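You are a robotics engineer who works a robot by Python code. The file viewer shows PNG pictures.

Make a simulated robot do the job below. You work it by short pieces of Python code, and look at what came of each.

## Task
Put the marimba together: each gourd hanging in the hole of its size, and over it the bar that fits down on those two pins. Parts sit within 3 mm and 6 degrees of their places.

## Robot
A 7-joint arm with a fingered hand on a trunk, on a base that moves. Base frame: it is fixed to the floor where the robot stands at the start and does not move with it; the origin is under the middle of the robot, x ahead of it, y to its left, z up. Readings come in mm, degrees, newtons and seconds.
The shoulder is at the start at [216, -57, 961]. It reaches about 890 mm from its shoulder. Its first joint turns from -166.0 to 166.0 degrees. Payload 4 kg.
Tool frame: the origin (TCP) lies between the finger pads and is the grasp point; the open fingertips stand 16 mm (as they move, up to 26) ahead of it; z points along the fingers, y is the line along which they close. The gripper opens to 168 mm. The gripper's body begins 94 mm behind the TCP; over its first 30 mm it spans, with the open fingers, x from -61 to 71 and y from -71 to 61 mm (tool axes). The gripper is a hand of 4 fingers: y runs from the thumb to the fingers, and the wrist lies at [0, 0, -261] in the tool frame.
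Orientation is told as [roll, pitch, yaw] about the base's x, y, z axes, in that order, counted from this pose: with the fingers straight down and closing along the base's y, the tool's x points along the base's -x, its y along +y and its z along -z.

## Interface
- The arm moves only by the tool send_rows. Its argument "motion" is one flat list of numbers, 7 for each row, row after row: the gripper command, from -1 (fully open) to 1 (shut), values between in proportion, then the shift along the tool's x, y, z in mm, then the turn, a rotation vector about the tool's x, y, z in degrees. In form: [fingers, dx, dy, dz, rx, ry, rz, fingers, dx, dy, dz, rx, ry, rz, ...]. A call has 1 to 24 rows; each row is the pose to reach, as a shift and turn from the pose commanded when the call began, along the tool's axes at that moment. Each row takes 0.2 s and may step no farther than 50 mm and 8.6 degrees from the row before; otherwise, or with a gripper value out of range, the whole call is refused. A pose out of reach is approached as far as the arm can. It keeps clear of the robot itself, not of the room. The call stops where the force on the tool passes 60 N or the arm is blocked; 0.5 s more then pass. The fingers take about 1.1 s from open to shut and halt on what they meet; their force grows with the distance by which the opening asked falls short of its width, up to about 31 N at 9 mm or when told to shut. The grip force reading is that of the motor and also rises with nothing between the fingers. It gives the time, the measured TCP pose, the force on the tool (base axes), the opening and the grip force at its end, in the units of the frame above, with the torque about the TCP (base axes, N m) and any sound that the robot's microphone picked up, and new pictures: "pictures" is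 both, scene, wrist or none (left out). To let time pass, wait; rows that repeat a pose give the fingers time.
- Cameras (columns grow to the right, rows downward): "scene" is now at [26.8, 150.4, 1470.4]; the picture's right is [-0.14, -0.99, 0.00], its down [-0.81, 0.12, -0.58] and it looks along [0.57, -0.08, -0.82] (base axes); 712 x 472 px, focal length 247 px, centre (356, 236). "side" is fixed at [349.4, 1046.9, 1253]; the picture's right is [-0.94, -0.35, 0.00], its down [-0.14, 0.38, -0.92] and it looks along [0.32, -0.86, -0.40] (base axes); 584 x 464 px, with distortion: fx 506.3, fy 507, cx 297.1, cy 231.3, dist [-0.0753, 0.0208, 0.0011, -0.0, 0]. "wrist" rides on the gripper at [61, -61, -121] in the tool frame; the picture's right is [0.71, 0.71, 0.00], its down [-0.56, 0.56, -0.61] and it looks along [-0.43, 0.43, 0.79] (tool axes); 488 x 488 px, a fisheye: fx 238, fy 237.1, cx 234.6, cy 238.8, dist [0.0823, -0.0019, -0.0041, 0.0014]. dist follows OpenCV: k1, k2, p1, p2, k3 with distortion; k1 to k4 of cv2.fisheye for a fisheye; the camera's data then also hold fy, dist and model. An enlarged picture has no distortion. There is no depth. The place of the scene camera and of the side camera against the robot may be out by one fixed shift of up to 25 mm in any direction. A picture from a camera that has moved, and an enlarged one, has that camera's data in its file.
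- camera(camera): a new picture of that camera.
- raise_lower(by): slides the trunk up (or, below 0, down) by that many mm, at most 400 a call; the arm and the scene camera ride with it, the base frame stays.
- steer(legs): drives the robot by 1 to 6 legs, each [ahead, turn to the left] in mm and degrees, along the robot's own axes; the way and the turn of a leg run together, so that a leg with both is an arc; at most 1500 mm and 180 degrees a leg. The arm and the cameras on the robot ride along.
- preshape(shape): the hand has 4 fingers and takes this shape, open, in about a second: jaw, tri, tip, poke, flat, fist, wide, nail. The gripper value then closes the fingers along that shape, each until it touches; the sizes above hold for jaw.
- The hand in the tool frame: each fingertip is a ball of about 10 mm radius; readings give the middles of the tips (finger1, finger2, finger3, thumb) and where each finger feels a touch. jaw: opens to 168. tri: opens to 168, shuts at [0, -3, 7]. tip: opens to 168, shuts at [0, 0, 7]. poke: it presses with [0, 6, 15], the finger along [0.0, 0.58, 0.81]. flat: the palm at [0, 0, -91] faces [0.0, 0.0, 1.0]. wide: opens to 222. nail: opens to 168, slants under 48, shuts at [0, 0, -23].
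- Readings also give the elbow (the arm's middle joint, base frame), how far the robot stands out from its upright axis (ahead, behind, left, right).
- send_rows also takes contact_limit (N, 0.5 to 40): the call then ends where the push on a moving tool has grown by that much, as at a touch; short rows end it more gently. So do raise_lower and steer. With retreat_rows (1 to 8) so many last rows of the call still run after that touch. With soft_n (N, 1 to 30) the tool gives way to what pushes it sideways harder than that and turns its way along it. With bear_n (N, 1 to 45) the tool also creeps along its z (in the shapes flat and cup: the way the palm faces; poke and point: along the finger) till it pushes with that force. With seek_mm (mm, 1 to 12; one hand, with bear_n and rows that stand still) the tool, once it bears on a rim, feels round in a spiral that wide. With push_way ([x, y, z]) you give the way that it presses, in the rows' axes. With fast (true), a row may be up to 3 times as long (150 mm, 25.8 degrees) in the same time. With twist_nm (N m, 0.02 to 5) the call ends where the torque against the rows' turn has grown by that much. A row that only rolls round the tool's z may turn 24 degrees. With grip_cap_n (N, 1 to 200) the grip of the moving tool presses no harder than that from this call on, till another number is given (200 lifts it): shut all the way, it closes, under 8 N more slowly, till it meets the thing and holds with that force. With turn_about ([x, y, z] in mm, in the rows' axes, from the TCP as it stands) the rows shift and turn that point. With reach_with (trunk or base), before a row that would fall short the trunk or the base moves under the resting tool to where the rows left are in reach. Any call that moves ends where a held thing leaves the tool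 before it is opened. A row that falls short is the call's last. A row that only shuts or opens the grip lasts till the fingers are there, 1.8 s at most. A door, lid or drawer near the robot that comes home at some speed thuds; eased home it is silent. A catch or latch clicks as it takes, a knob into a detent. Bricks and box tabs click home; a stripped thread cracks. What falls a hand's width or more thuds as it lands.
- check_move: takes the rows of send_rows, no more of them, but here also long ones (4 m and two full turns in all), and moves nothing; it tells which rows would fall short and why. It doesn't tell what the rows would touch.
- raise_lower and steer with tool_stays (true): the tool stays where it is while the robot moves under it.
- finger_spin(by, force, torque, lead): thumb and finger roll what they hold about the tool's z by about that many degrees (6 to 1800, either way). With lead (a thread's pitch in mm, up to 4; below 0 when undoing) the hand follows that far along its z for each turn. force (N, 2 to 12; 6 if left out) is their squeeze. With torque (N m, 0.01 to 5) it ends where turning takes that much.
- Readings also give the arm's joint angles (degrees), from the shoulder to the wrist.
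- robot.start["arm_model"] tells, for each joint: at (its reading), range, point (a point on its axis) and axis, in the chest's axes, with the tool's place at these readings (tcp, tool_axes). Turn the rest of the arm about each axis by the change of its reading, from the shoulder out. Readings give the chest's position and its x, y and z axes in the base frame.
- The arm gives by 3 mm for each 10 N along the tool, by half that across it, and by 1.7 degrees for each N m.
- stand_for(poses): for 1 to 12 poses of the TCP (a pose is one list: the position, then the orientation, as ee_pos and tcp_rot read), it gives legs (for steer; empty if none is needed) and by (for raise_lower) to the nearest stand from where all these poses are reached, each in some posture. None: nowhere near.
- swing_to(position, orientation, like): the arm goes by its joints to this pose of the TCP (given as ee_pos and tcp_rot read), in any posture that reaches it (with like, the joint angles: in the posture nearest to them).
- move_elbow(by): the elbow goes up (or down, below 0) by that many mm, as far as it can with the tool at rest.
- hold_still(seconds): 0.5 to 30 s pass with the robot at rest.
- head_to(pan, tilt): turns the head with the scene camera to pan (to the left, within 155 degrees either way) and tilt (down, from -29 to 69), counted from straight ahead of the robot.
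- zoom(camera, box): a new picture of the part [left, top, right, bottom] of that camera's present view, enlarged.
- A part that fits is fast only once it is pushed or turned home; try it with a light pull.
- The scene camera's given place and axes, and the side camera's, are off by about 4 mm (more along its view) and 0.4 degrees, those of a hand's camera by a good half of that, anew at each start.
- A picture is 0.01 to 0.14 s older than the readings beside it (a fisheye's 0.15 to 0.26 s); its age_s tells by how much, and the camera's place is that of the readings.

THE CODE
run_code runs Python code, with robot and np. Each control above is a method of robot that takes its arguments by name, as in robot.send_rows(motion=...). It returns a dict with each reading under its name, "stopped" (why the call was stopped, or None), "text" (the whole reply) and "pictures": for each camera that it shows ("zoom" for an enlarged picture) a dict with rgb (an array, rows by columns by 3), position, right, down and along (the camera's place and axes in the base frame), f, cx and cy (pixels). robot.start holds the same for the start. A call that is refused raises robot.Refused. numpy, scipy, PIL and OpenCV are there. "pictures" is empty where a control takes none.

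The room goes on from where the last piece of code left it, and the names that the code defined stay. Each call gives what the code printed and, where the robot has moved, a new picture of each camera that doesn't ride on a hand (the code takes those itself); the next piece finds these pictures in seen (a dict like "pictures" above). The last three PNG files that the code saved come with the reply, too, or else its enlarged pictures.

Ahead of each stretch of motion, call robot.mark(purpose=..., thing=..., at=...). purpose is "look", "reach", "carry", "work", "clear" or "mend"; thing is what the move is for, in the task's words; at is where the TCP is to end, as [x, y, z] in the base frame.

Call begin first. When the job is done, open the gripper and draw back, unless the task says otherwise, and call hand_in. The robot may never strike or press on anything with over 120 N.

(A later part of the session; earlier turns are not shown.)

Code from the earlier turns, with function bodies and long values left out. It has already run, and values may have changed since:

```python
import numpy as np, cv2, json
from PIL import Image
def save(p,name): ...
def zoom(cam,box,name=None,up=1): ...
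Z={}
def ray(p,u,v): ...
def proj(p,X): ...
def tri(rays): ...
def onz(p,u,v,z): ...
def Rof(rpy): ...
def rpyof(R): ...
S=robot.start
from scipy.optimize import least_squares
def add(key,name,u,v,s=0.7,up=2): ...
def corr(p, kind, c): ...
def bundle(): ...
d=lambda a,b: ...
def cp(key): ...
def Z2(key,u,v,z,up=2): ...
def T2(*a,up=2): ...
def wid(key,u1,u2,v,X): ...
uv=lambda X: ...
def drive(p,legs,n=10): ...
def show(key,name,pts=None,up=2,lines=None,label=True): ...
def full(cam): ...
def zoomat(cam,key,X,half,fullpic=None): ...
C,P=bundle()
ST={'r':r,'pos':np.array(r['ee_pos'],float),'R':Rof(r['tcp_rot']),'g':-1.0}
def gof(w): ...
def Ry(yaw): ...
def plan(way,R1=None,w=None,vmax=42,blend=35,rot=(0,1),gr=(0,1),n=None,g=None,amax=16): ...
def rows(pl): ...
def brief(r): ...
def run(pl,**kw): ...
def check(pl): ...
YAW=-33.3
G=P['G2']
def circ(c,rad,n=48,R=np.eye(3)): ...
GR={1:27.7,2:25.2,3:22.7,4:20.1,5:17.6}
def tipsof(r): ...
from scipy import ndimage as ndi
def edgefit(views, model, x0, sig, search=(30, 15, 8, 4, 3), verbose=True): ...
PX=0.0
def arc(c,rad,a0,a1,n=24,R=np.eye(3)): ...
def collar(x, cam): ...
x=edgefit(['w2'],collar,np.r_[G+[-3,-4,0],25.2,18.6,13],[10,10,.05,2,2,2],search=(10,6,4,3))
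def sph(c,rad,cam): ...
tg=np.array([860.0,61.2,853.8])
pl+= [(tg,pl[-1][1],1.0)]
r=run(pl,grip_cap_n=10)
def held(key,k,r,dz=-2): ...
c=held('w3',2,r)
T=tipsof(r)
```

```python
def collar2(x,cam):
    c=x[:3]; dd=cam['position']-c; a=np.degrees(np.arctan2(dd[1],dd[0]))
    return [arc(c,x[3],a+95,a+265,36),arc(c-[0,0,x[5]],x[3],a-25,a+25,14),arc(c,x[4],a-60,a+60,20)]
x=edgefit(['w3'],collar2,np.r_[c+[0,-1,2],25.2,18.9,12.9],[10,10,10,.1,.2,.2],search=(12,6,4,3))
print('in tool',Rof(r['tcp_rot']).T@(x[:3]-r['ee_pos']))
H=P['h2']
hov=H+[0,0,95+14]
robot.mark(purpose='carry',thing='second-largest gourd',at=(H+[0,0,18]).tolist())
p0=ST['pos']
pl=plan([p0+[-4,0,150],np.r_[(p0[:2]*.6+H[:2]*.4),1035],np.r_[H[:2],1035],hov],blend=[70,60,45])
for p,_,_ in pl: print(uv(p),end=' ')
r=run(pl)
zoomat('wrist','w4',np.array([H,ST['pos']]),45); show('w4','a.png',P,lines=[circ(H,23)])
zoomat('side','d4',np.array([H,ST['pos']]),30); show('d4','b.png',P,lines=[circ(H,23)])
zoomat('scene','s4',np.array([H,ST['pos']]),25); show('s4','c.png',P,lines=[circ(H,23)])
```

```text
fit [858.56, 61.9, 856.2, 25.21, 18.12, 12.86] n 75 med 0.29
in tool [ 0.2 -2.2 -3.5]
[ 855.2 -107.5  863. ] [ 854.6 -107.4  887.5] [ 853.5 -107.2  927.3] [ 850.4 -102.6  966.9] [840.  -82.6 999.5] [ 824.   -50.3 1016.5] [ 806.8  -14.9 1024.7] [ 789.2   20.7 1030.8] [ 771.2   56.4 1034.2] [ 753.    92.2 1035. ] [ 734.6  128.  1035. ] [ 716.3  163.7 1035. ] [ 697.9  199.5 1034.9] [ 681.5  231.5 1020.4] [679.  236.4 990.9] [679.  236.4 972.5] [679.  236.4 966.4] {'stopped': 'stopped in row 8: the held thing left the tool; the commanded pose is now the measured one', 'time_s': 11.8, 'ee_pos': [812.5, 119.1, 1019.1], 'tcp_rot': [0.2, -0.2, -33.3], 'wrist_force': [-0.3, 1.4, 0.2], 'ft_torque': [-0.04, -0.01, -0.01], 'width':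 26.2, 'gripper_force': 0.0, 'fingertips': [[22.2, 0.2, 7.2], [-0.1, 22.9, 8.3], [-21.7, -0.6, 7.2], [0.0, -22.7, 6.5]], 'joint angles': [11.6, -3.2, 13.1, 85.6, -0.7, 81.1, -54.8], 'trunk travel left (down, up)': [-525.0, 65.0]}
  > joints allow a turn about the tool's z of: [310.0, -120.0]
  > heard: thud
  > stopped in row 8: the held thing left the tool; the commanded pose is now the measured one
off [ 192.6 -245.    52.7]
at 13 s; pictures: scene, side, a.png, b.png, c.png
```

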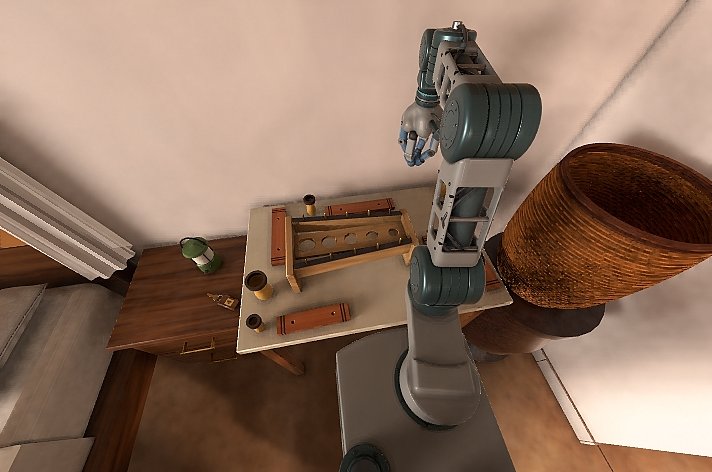

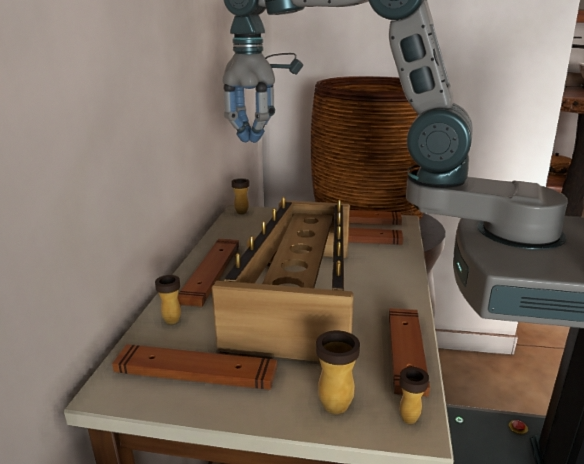

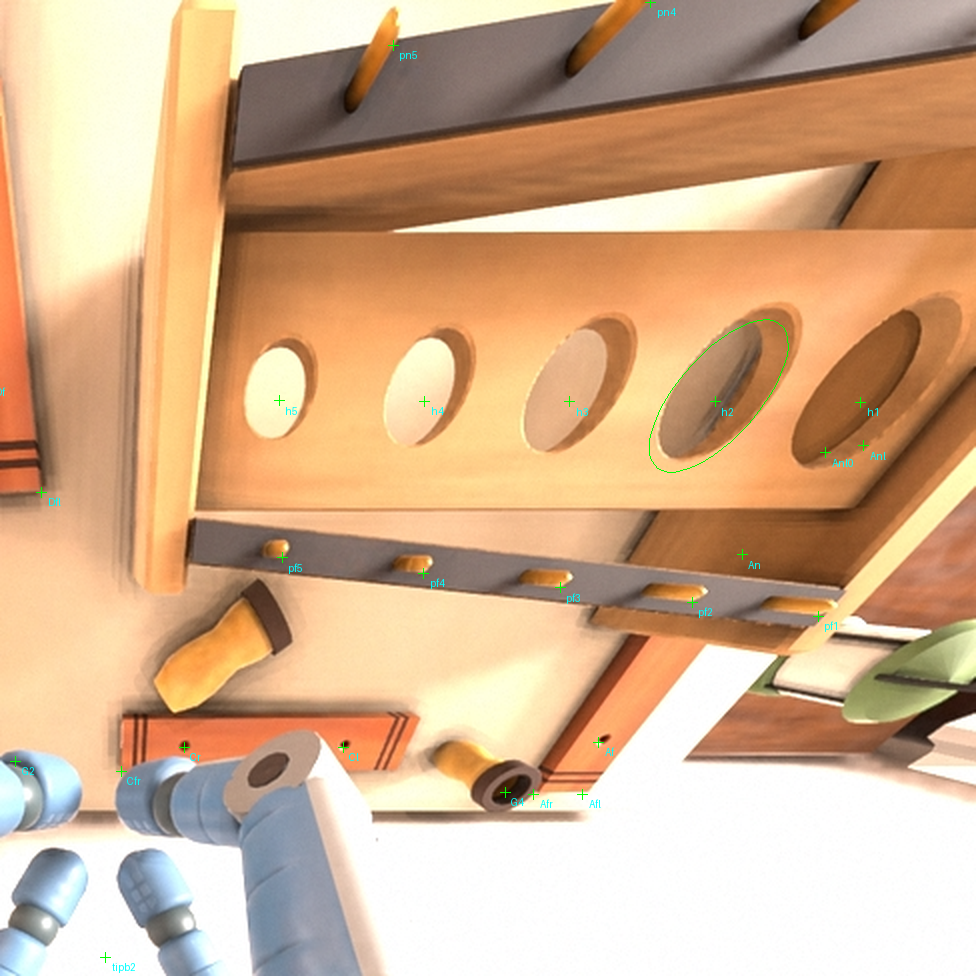

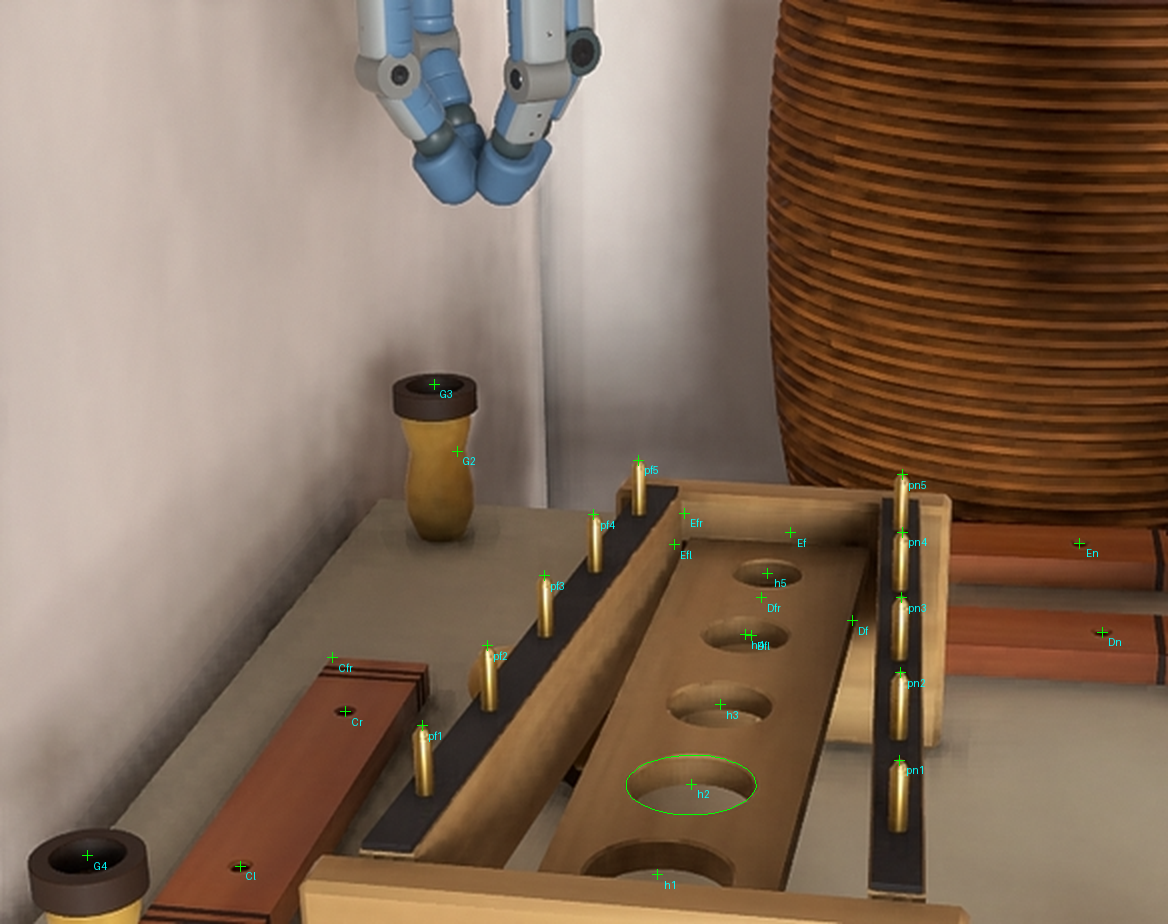

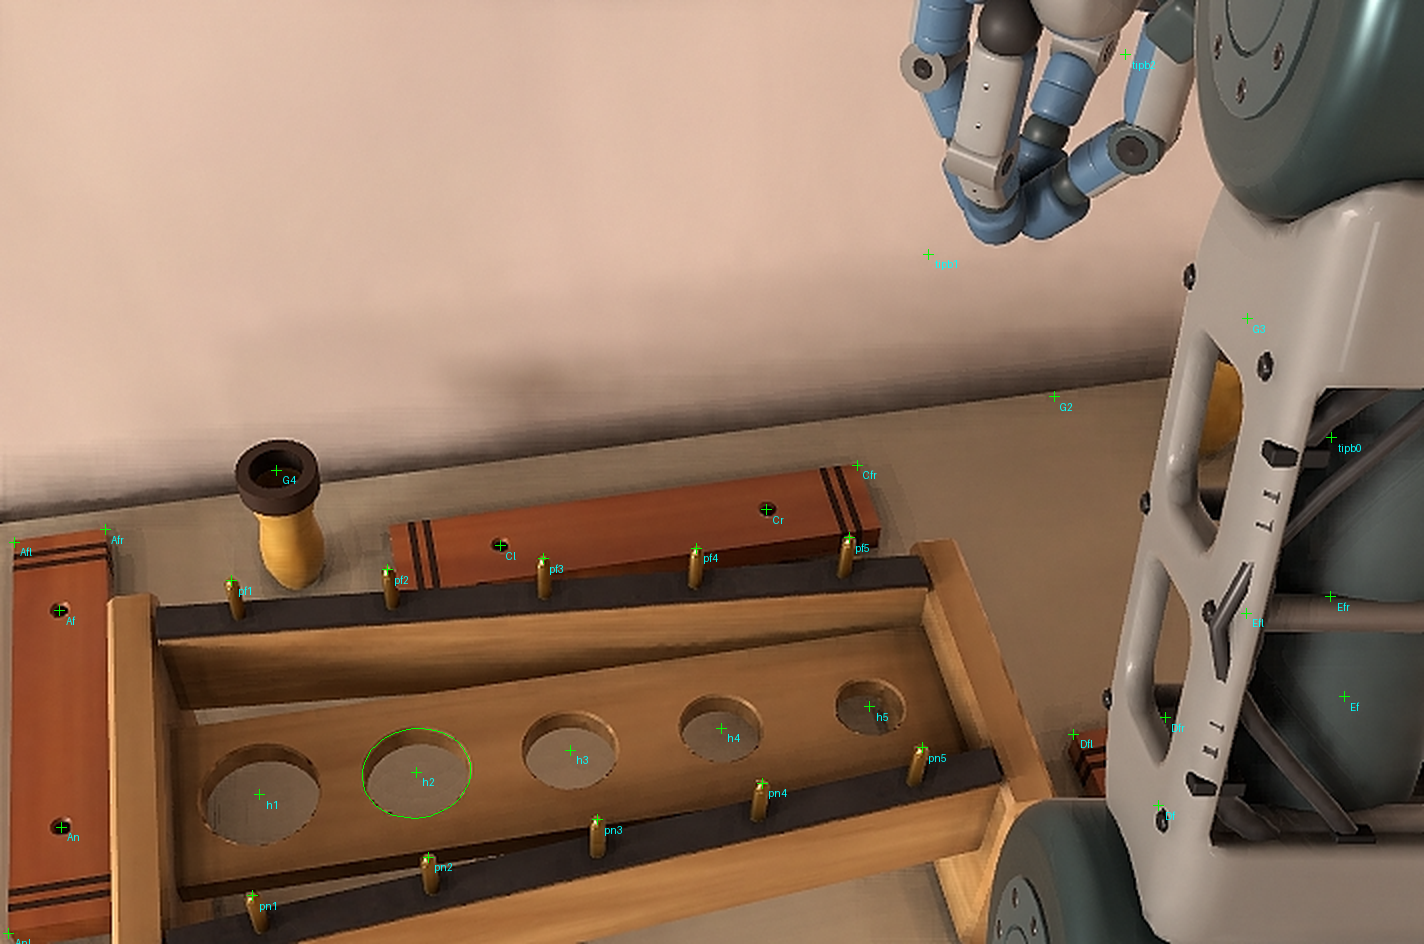

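```python
print(r['text'])
Z['w4f']=full('wrist'); show('w4f','a.png',P,label=False)
g0=Z2('w4',230,655,780); print(g0,uv(g0))
zoomat('wrist','w4g',np.array([g0]),62); show('w4g','b.png',P)
zoomat('side','d4g',np.array([g0]),48); show('d4g','c.png',P)
```

```text
time_s: 11.8
ee_pos: [812.5, 119.1, 1019.1]
tcp_rot: [0.2, -0.2, -33.3]
wrist_force: [-0.3, 1.4, 0.2]
ft_torque: [-0.04, -0.01, -0.01]
width: 26.2
gripper_force: 0.0
shape: jaw
fingertips: [[22.2, 0.2, 7.2], [-0.1, 22.9, 8.3], [-21.7, -0.6, 7.2], [0.0, -22.7, 6.5]]
joint angles: [11.6, -3.2, 13.1, 85.6, -0.7, 81.1, -54.8]
elbow: [521.2, 111.4, 1289.0]
joints allow a turn about the tool's z of: [310.0, -120.0]
trunk travel left (down, up): [-525.0, 65.0]
robot x, y, heading: [201.7, 108.9, 9.6]
stands out: [661.0, 255.0, 267.0, 267.0]
chest position: [202.4, 104.4, 1041.6]
chest axes: [[0.9857, 0.1686, 0.0006], [-0.1686, 0.9857, -0.0011], [-0.0008, 0.001, 1.0]]
head pan, tilt: [-8.3, 54.6]
heard: thud
stopped in row 8: the held thing left the tool; the commanded pose is now the measured one
[772.5 212.1 780. ] [799.1  57.5 780. ]
at 13 s; pictures: a.png, b.png, c.png
```

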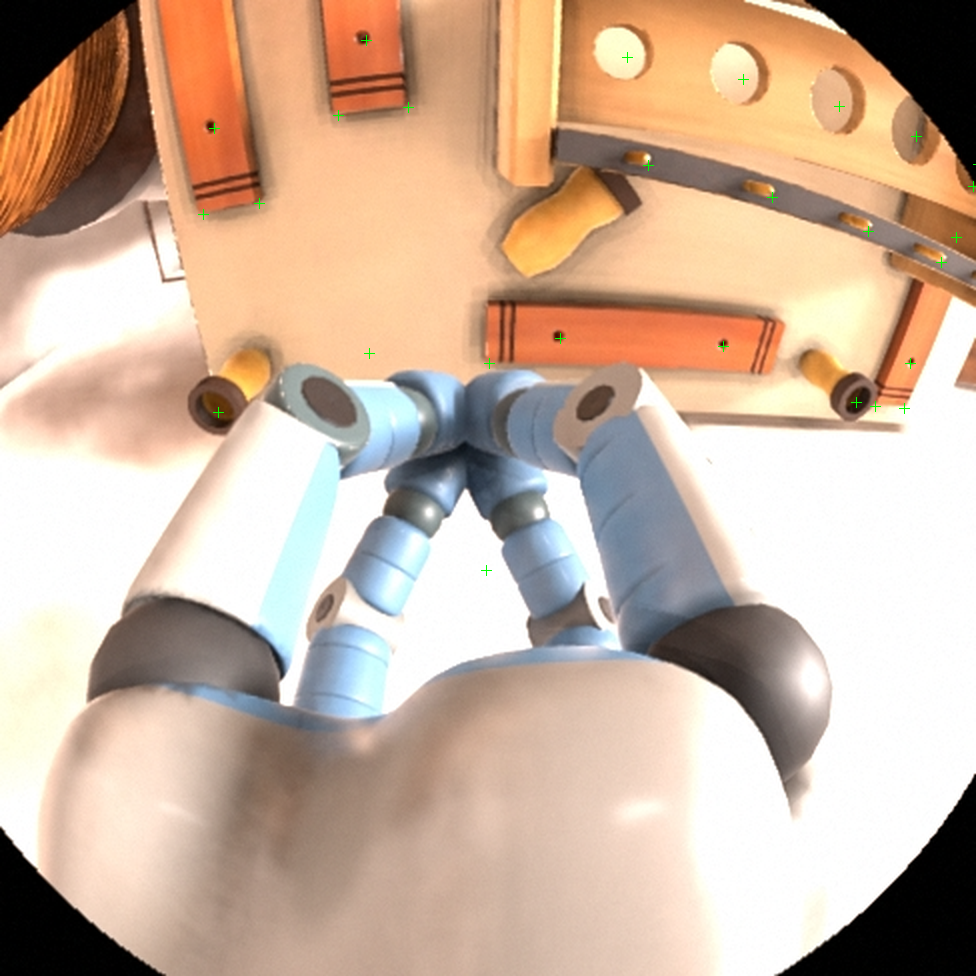

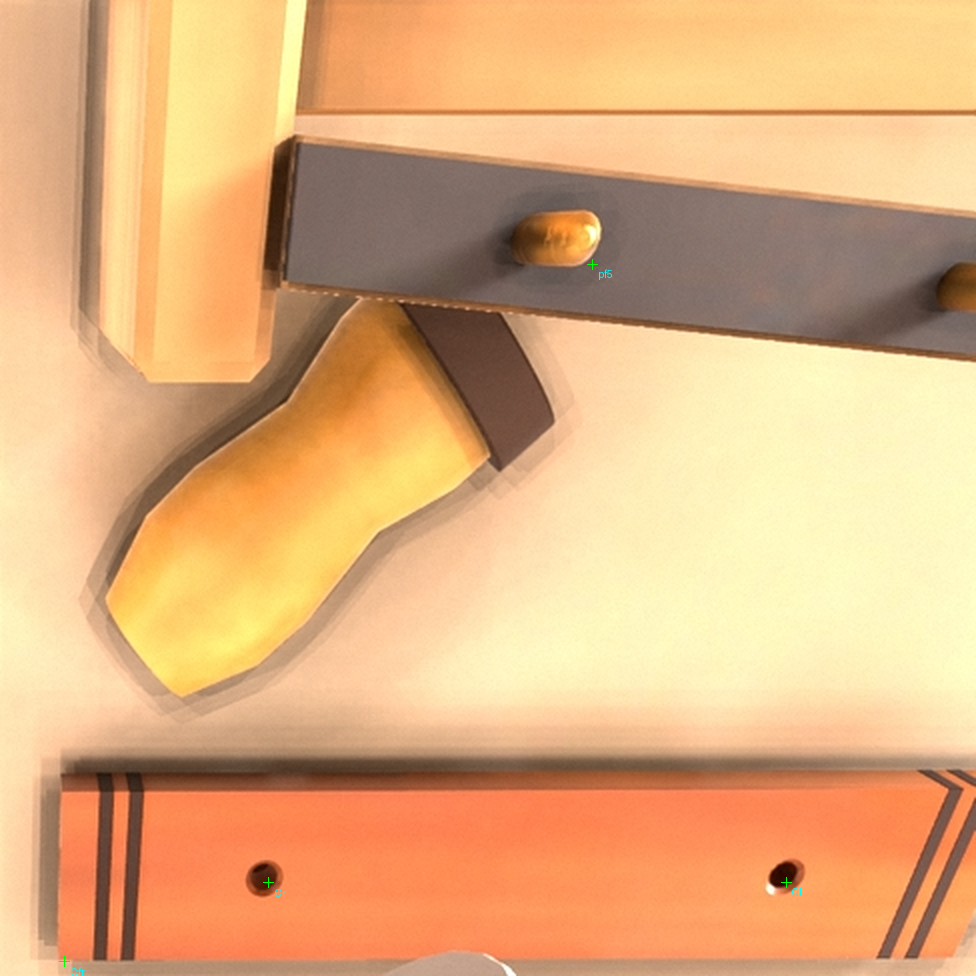

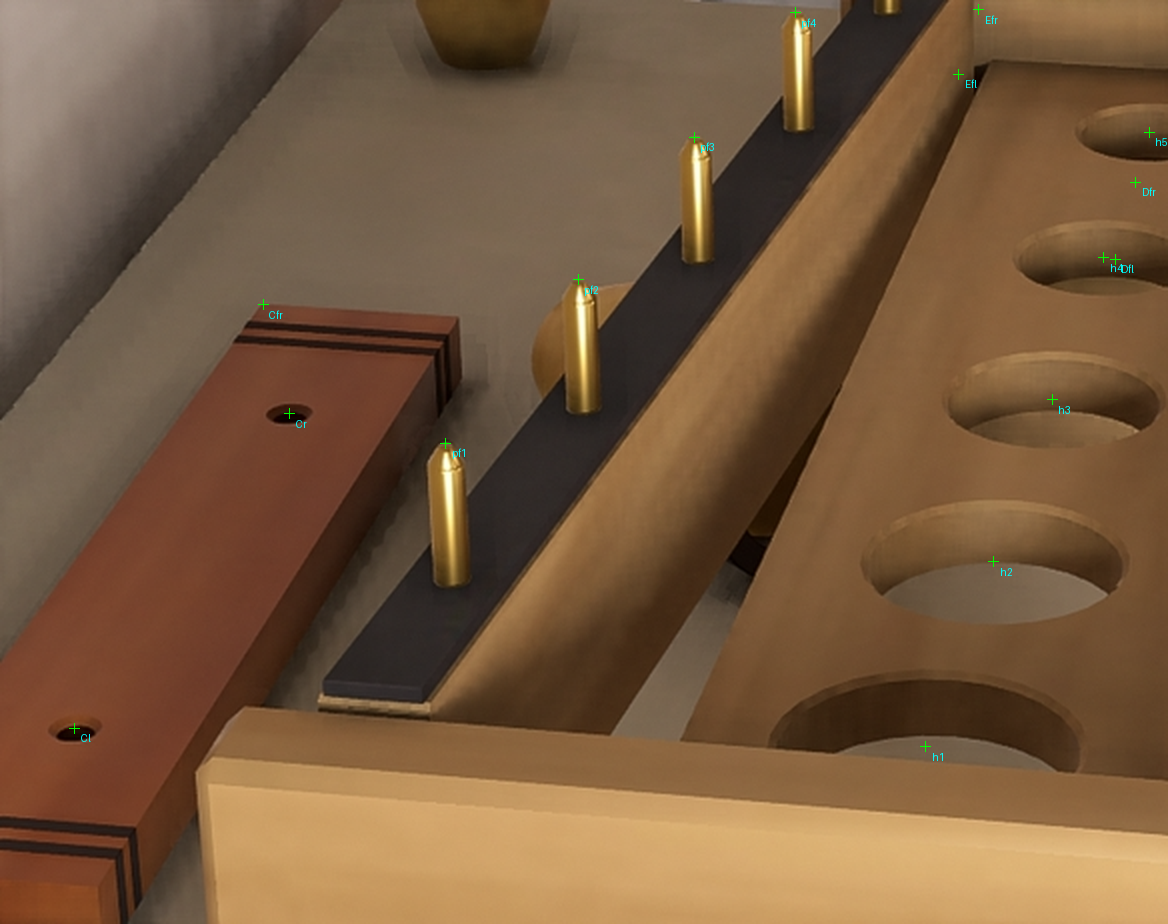

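```python
fy=np.arctan2(-(P['h1']-P['h5'])[0],(P['h1']-P['h5'])[1]); print(np.degrees(fy))
b0=Z2('w4g',145,648,778); cA=Z2('w4g',498,470,783); cB=Z2('w4g',553,420,783)
print('bottom',uv(b0),'collar corners',uv(cA),uv(cB),'waist',uv(Z2('w4g',290,400,781)),uv(Z2('w4g',381,531,781)),'belly',uv(Z2('w4g',190,466,780)),uv(Z2('w4g',305,622,780)),'bottom edges',uv(Z2('w4g',106,598,778)),uv(Z2('w4g',181,697,778)))
print('wall top',[uv(Z2('w4g',u,v,878)) for u,v in [(148,382),(250,382),(270,360),(140,360)]])
print('rail',[uv(Z2('w4g',u,v,882)) for u,v in [(288,283),(298,138),(975,356)]],'pin',uv(Z2('w4g',585,232,906)),uv(P['pf5']))
print('bar C',[uv(Z2('w4g',u,v,774)) for u,v in [(62,791),(60,959),(265,878),(786,876)]],uv(P['Cr']),uv(P['Cl']))
def ony(key,u,v,y):
    o,d=ray(cp(key),u/2,v/2); return o+d*(y-o[1])/d[1]
e0=np.array(S['ee_pos'])
for n,q,y in [('b3',(422,290),0),('k3',(266,488),11),('j3',(219,634),0),('t3',(175,719),0),('b1',(826,294),0),('k1',(937,503),11),('j1',(962,664),0),('t1',(985,749),0),('cam',(1022,70),-61),('camlow',(955,181),-61)]:
    print(n,ony('d_hand',*q,-88.2+y)-e0)
# rail depth
for z in (830,835,840,845): print(z,uv(Z2('s_frame',203,846,z)),uv(Z2('s_frame',1240,500,z)))
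print(uv(np.array([514.6,442.8,881.7])),uv(P['pn1']),uv(P['pn5']))
```

```text
11.750326653068724
bottom [814.8  -7.4 778. ] collar corners [775.1  70.1 783. ] [765.4  80.2 783. ] waist [762.5  20.9 781. ] [788.   46.1 781. ] belly [775.5  -0.1 780. ] [808.   31.3 780. ] bottom edges [803.6 -17.8 778. ] [826.2   2.7 778. ]
wall top [array([752.9, -19.4, 878. ]), array([752.7,  -2.9, 878. ]), array([749.7,  -0. , 878. ]), array([750. , -20.9, 878. ])]
rail [array([739.8,   0.8, 882. ]), array([723. ,  -0.2, 882. ]), array([747.7, 110.3, 882. ])] pin [733.4  36.5 906. ] [736.8  38.4 906.1]
bar C [array([851.5, -26.8, 774. ]), array([899.9, -25.6, 774. ]), array([874.9,  31.2, 774. ]), array([872.6, 177.3, 774. ])] [876.4  32.4 773.9] [874.5 178.  773.9]
b3 [43.8 -0.  92.3]
k3 [74.8 11.  48.2]
j3 [85.  -0.  13.3]
t3 [94.2 -0.  -7.3]
b1 [-47.3  -0.   92.1]
k1 [-77.9  11.   48.1]
j1 [-88.2  -0.   12.1]
t1 [-96.   -0.   -6.8]
cam [-81.6 -61.  139.6]
camlow [-70.2 -61.  115.6]
830 [586.7 336.2 830. ] [616.8   2.  830. ]
835 [582.6 334.8 835. ] [612.5   3.2 835. ]
840 [578.5 333.4 840. ] [608.2   4.4 840. ]
845 [574.4 332.  845. ] [603.8   5.7 845. ]
[591.  334.  881.7] [600.3 301.7 906. ] [624.5  37.4 905.9]
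at 13 s; pictures: none, as the robot has not moved
```

```python
G=P['G2']
show('d3','a.png',{'G2':G,'b':np.r_[G[:2],757.7]},lines=[circ(G,25.2),circ(G-[0,0,13],25.2),circ(np.r_[G[:2],757.7],15.5)],up=3)
im=Image.open('a.png').crop((560,560,1200,1200)).resize((1100,1100),Image.LANCZOS); im.save('a.png')
show('d2','b.png',{'G2':G},lines=[circ(G,25.2),circ(G-[0,0,13],25.2),circ(np.r_[G[:2],757.7],15.5)],up=3)
im=Image.open('b.png').crop((680,950,1116,1386)).resize((1100,1100),Image.LANCZOS); im.save('b.png')
ax2=np.array([-.70,.715]); 
for q in [(106,598),(147,516),(190,466),(240,430),(290,400),(322,345),(358,300),(181,697),(258,664),(305,622),(345,572),(381,531),(440,495),(489,457),(498,470),(553,420)]:
    X=uv(Z2('w4g',*q,780.5))[:2]-[815,-7.5]; print(np.array([X@ax2,X@[.715,.70]]),end=' ')
```

```text
[  0.8 -15.8] [ 19.3 -22.3] [ 32.9 -23.2] [ 45.5 -20.8] [ 57.1 -17.6] [ 68.2 -20.9] [ 78.5 -22. ] [-0.4 14.5] [18.5 21.7] [32.7 22. ] [46.1 19.7] [57.3 18.4] [71.4 21.6] [83.6 22.9] [83.8 26.6] [97.9 26.7]
at 13 s; pictures: a.png, b.png
```

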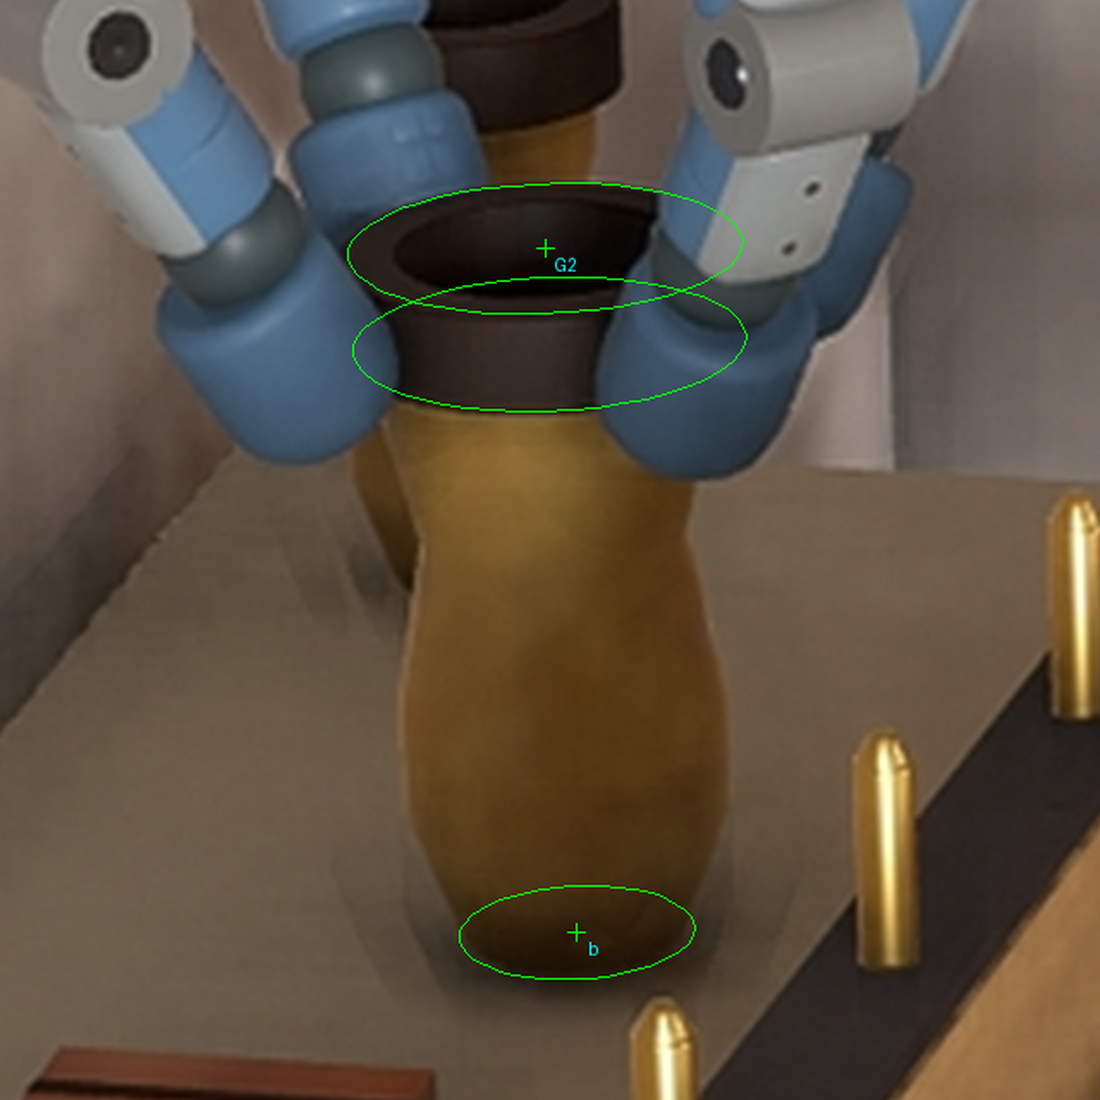

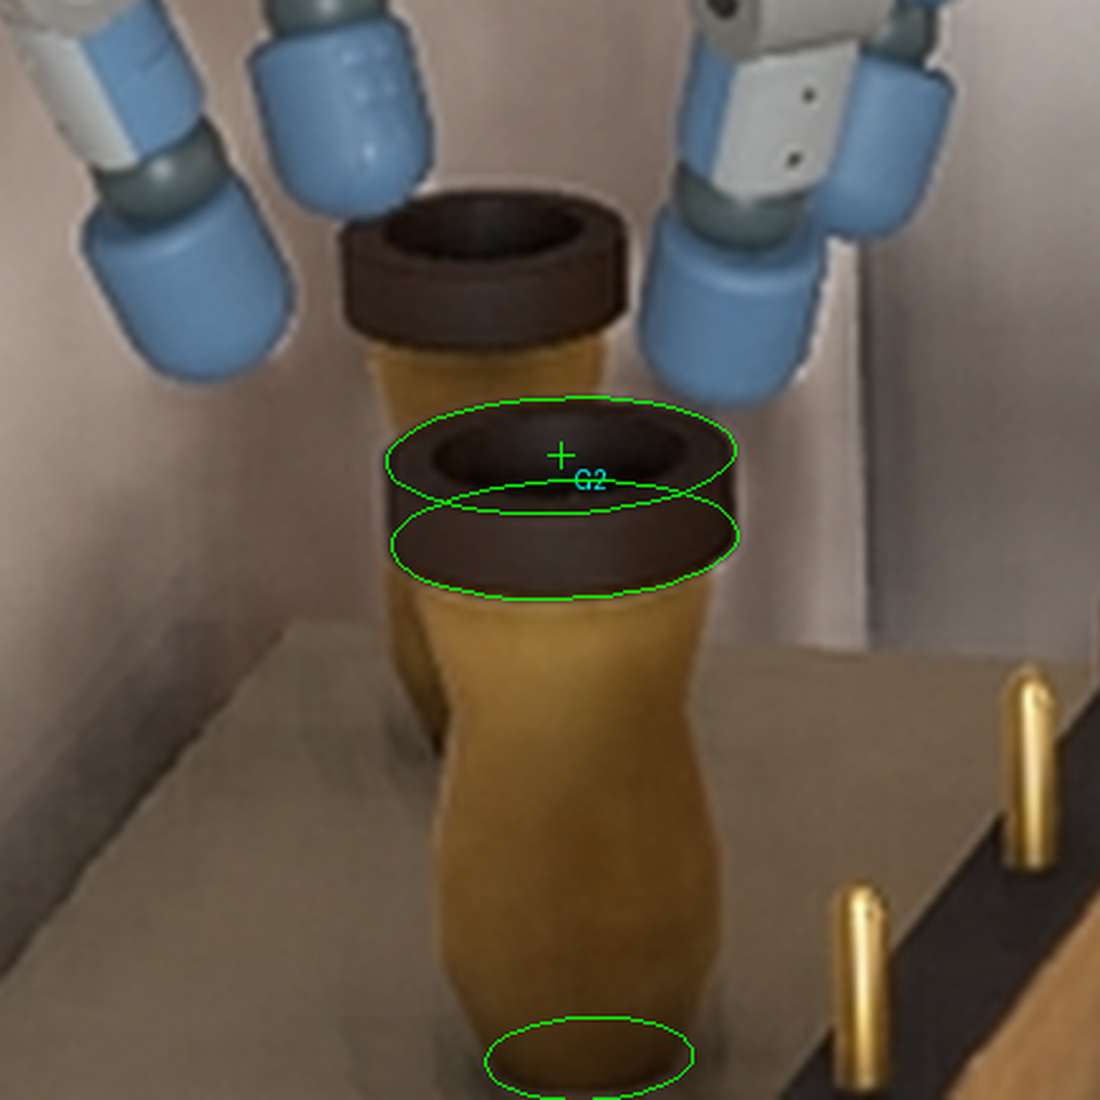

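```python
G=P['G3']+[-2,-2,0]
robot.mark(purpose='reach',thing='middle gourd',at=(G+[0,0,-11]).tolist())
pl=plan([G+[-25,25,95],G+[0,0,32]],Ry(YAW),w=70,blend=50,gr=(0,.7))
check(pl)
r=run(pl)
zoomat('wrist','w5',circ(G,GR[3]),25)
x=edgefit(['w5'],collar,np.r_[G,GR[3],GR[3]-6.3,12.9],[10,10,10,.1,2,.3],search=(25,14,8,4,3))
x2=edgefit(['w5'],collar,np.r_[x[:2],G[2],GR[3],GR[3]-6.3,12.9],[10,10,.05,2,2,.3],search=(10,8,4,3))
show('w5','a.png',{'G':G},lines=collar(x,cp('w5')))
zoomat('side','d5',np.array([G+[0,0,-90],G+[0,0,330]]),15); show('d5','b.png',{f't{i}':t for i,t in enumerate(tipsof(r))})
```

```text
9 rows every row is in reach
fingertips at the last pose, as now bent (base frame): [[921.0, -45.0, 871.0], [935.0, -42.0, 870.0], [937.0, -55.0, 870.0], [924.0, -59.0, 871.0]]
{'stopped': None, 'time_s': 15.6, 'ee_pos': [927.8, -52.1, 877.4], 'tcp_rot': [0.2, -0.2, -33.3], 'wrist_force': [0.1, -0.3, 0.5], 'ft_torque': [0.01, 0.01, 0.01], 'width': 68.3, 'gripper_force': 0.2, 'fingertips': [[43.7, -0.6, 7.1], [0.1, 44.0, 7.4], [-44.6, 0.3, 7.0], [-0.3, -44.1, 7.6]], 'joint angles': [23.1, 1.0, 53.7, 49.1, -0.6, 77.1, -70.5], 'trunk travel left (down, up)': [-525.0, 65.0]}
  > joints allow a turn about the tool's z of: [280.0, -140.0]
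off [-1.7 -1.6 -1. ]
fit [929.41, -53.03, 847.32, 22.7, 15.88, 12.86] n 90 med 0.2
fit [929.89, -52.94, 846.44, 22.85, 15.97, 12.87] n 90 med 0.2
at 16 s; pictures: scene, side, a.png, b.png
```

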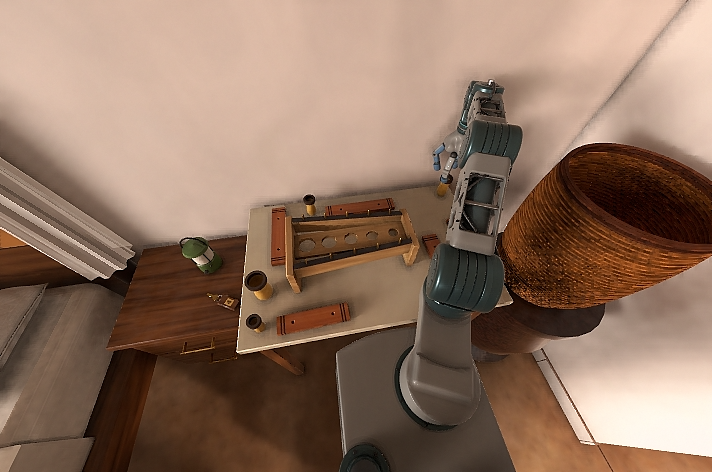

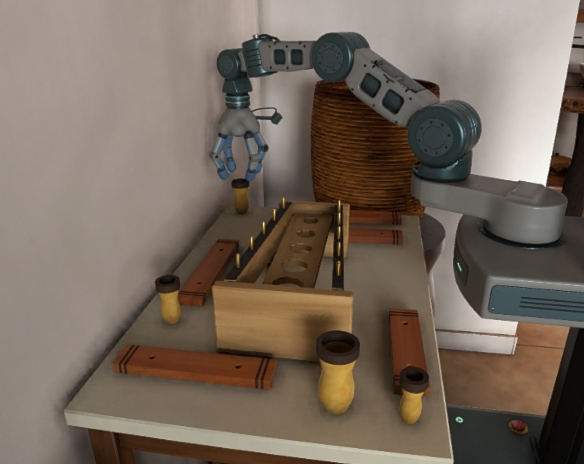

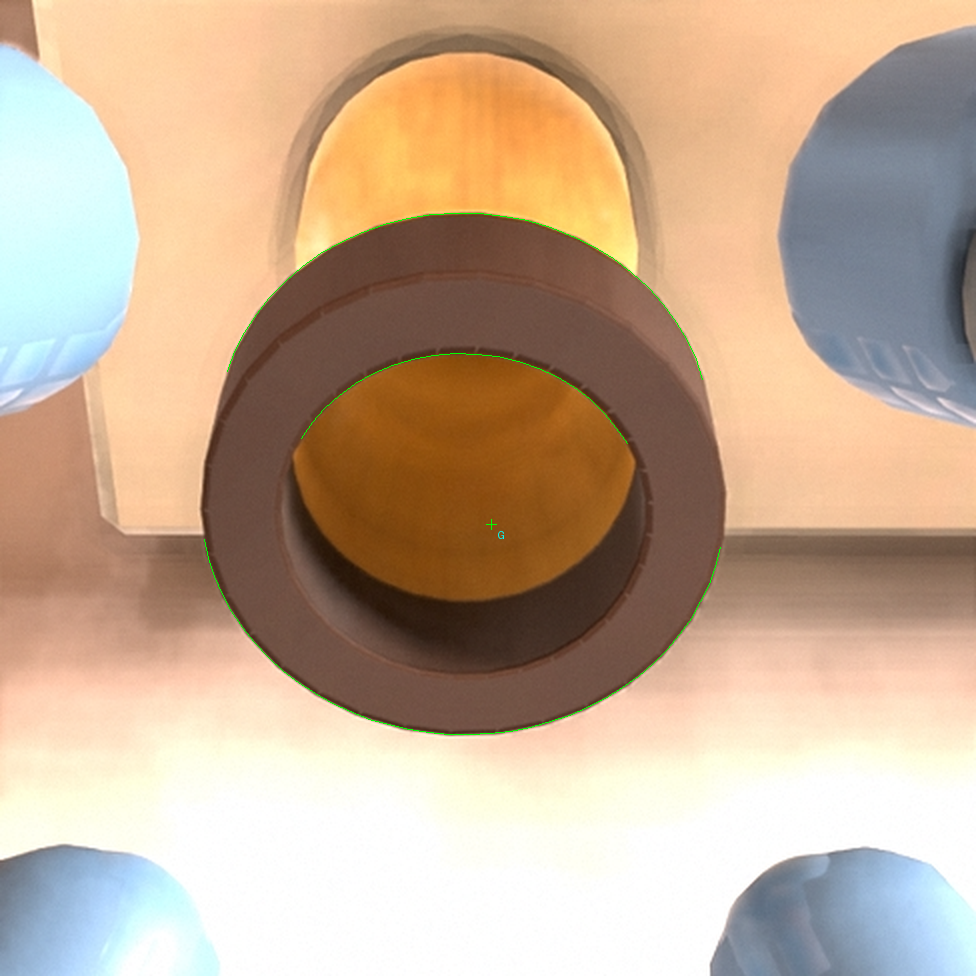

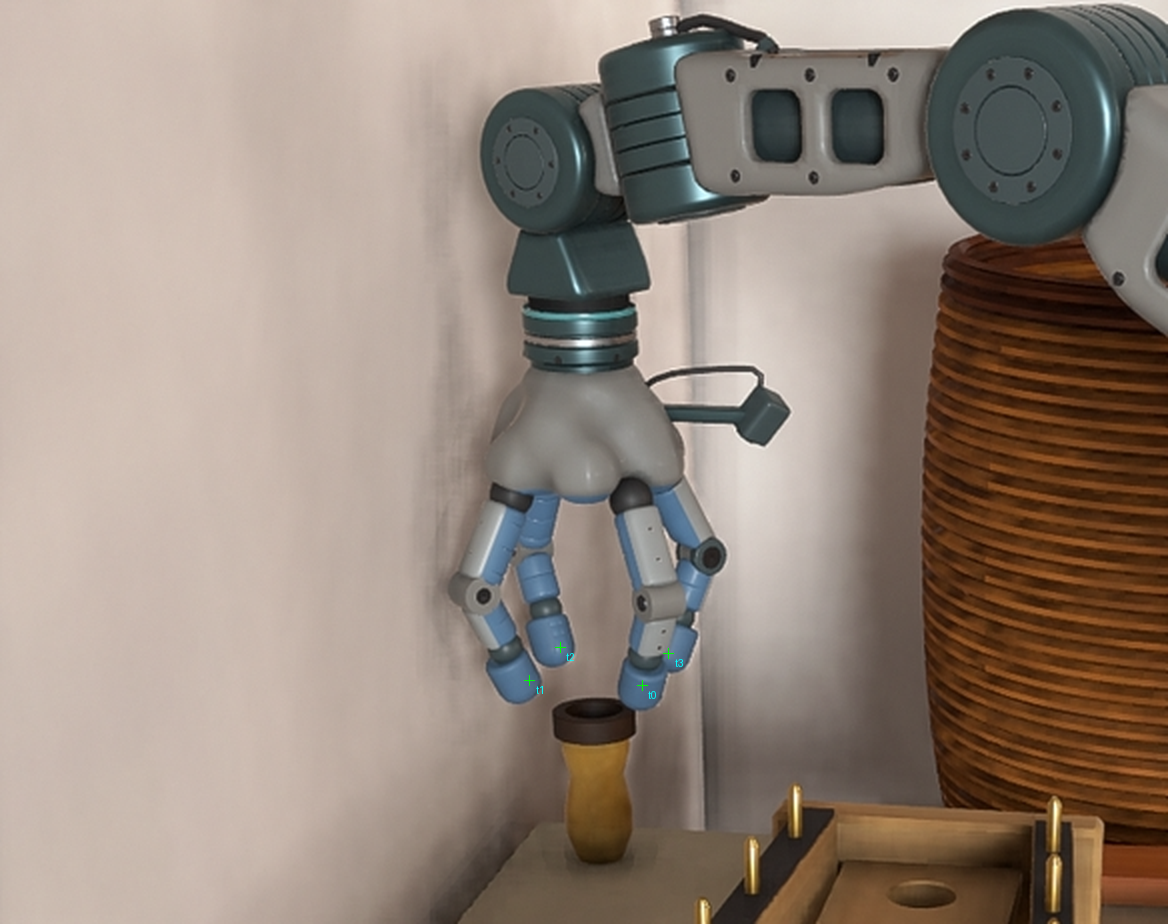

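```python
tg=np.array([929.8,-50.8,835.5])
pl=plan([tg],vmax=20,amax=9)
pl+= [(tg,pl[-1][1],1.0)]
r=run(pl,grip_cap_n=10)
Z['w6']=zoom('wrist',[165,125,305,265]); show('w6','a.png')
robot.mark(purpose='carry',thing='middle gourd',at=(P['h3']+[0,0,19]).tolist())
r=run(plan([tg+[-6,1,24]],vmax=10,amax=6))
Z['w7']=zoom('wrist',[165,125,305,265]); show('w7','b.png')
zoomat('side','d7',np.array([G+[0,0,-90],G+[0,0,60]]),15); show('d7','c.png',{f't{i}':t for i,t in enumerate(tipsof(r))})
```

```text
{'stopped': None, 'time_s': 18.6, 'ee_pos': [930.7, -51.1, 834.4], 'tcp_rot': [0.2, -0.2, -33.3], 'wrist_force': [-0.2, 1.5, 0.4], 'ft_torque': [0.01, 0.01, 0.04], 'width': 32.0, 'gripper_force': 10.1, 'fingertips': [[24.9, 0.3, 7.5], [-0.4, 28.0, 7.4], [-25.9, 0.0, 6.7], [0.2, -22.7, 6.2]], 'joint angles': [23.1, 1.0, 56.6, 52.5, -0.4, 70.8, -70.7], 'trunk travel left (down, up)': [-525.0, 65.0]}
  > touch: [[19.0, 1.6, 5.5], [1.0, 22.4, 4.0], [-19.5, -2.1, 4.6], [-1.3, -17.3, 3.4]]
  > joints allow a turn about the tool's z of: [250.0, -150.0]
off [ 0.9 -0.3 -1.1]
{'stopped': None, 'time_s': 19.9, 'ee_pos': [923.8, -49.9, 859.7], 'tcp_rot': [-0.1, 0.2, -33.2], 'wrist_force': [0.5, -0.3, 0.2], 'ft_torque': [0.02, -0.02, 0.0], 'width': 32.4, 'gripper_force': 10.1, 'fingertips': [[24.9, 0.3, 7.5], [0.9, 28.0, 6.3], [-25.0, 0.5, 6.5], [0.2, -22.7, 6.2]], 'joint angles': [23.0, 0.9, 53.4, 53.5, 0.0, 73.3, -70.9], 'trunk travel left (down, up)': [-525.0, 65.0]}
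  > touch: [[19.2, 0.9, 4.9], [1.0, 22.4, 3.3], [-18.4, -0.9, 4.8], [-0.7, -17.1, 4.1]]
  > joints allow a turn about the tool's z of: [250.0, -150.0]
off [ 0.  -0.1  0.2]
at 20 s; pictures: scene, side, a.png, b.png, c.png
```

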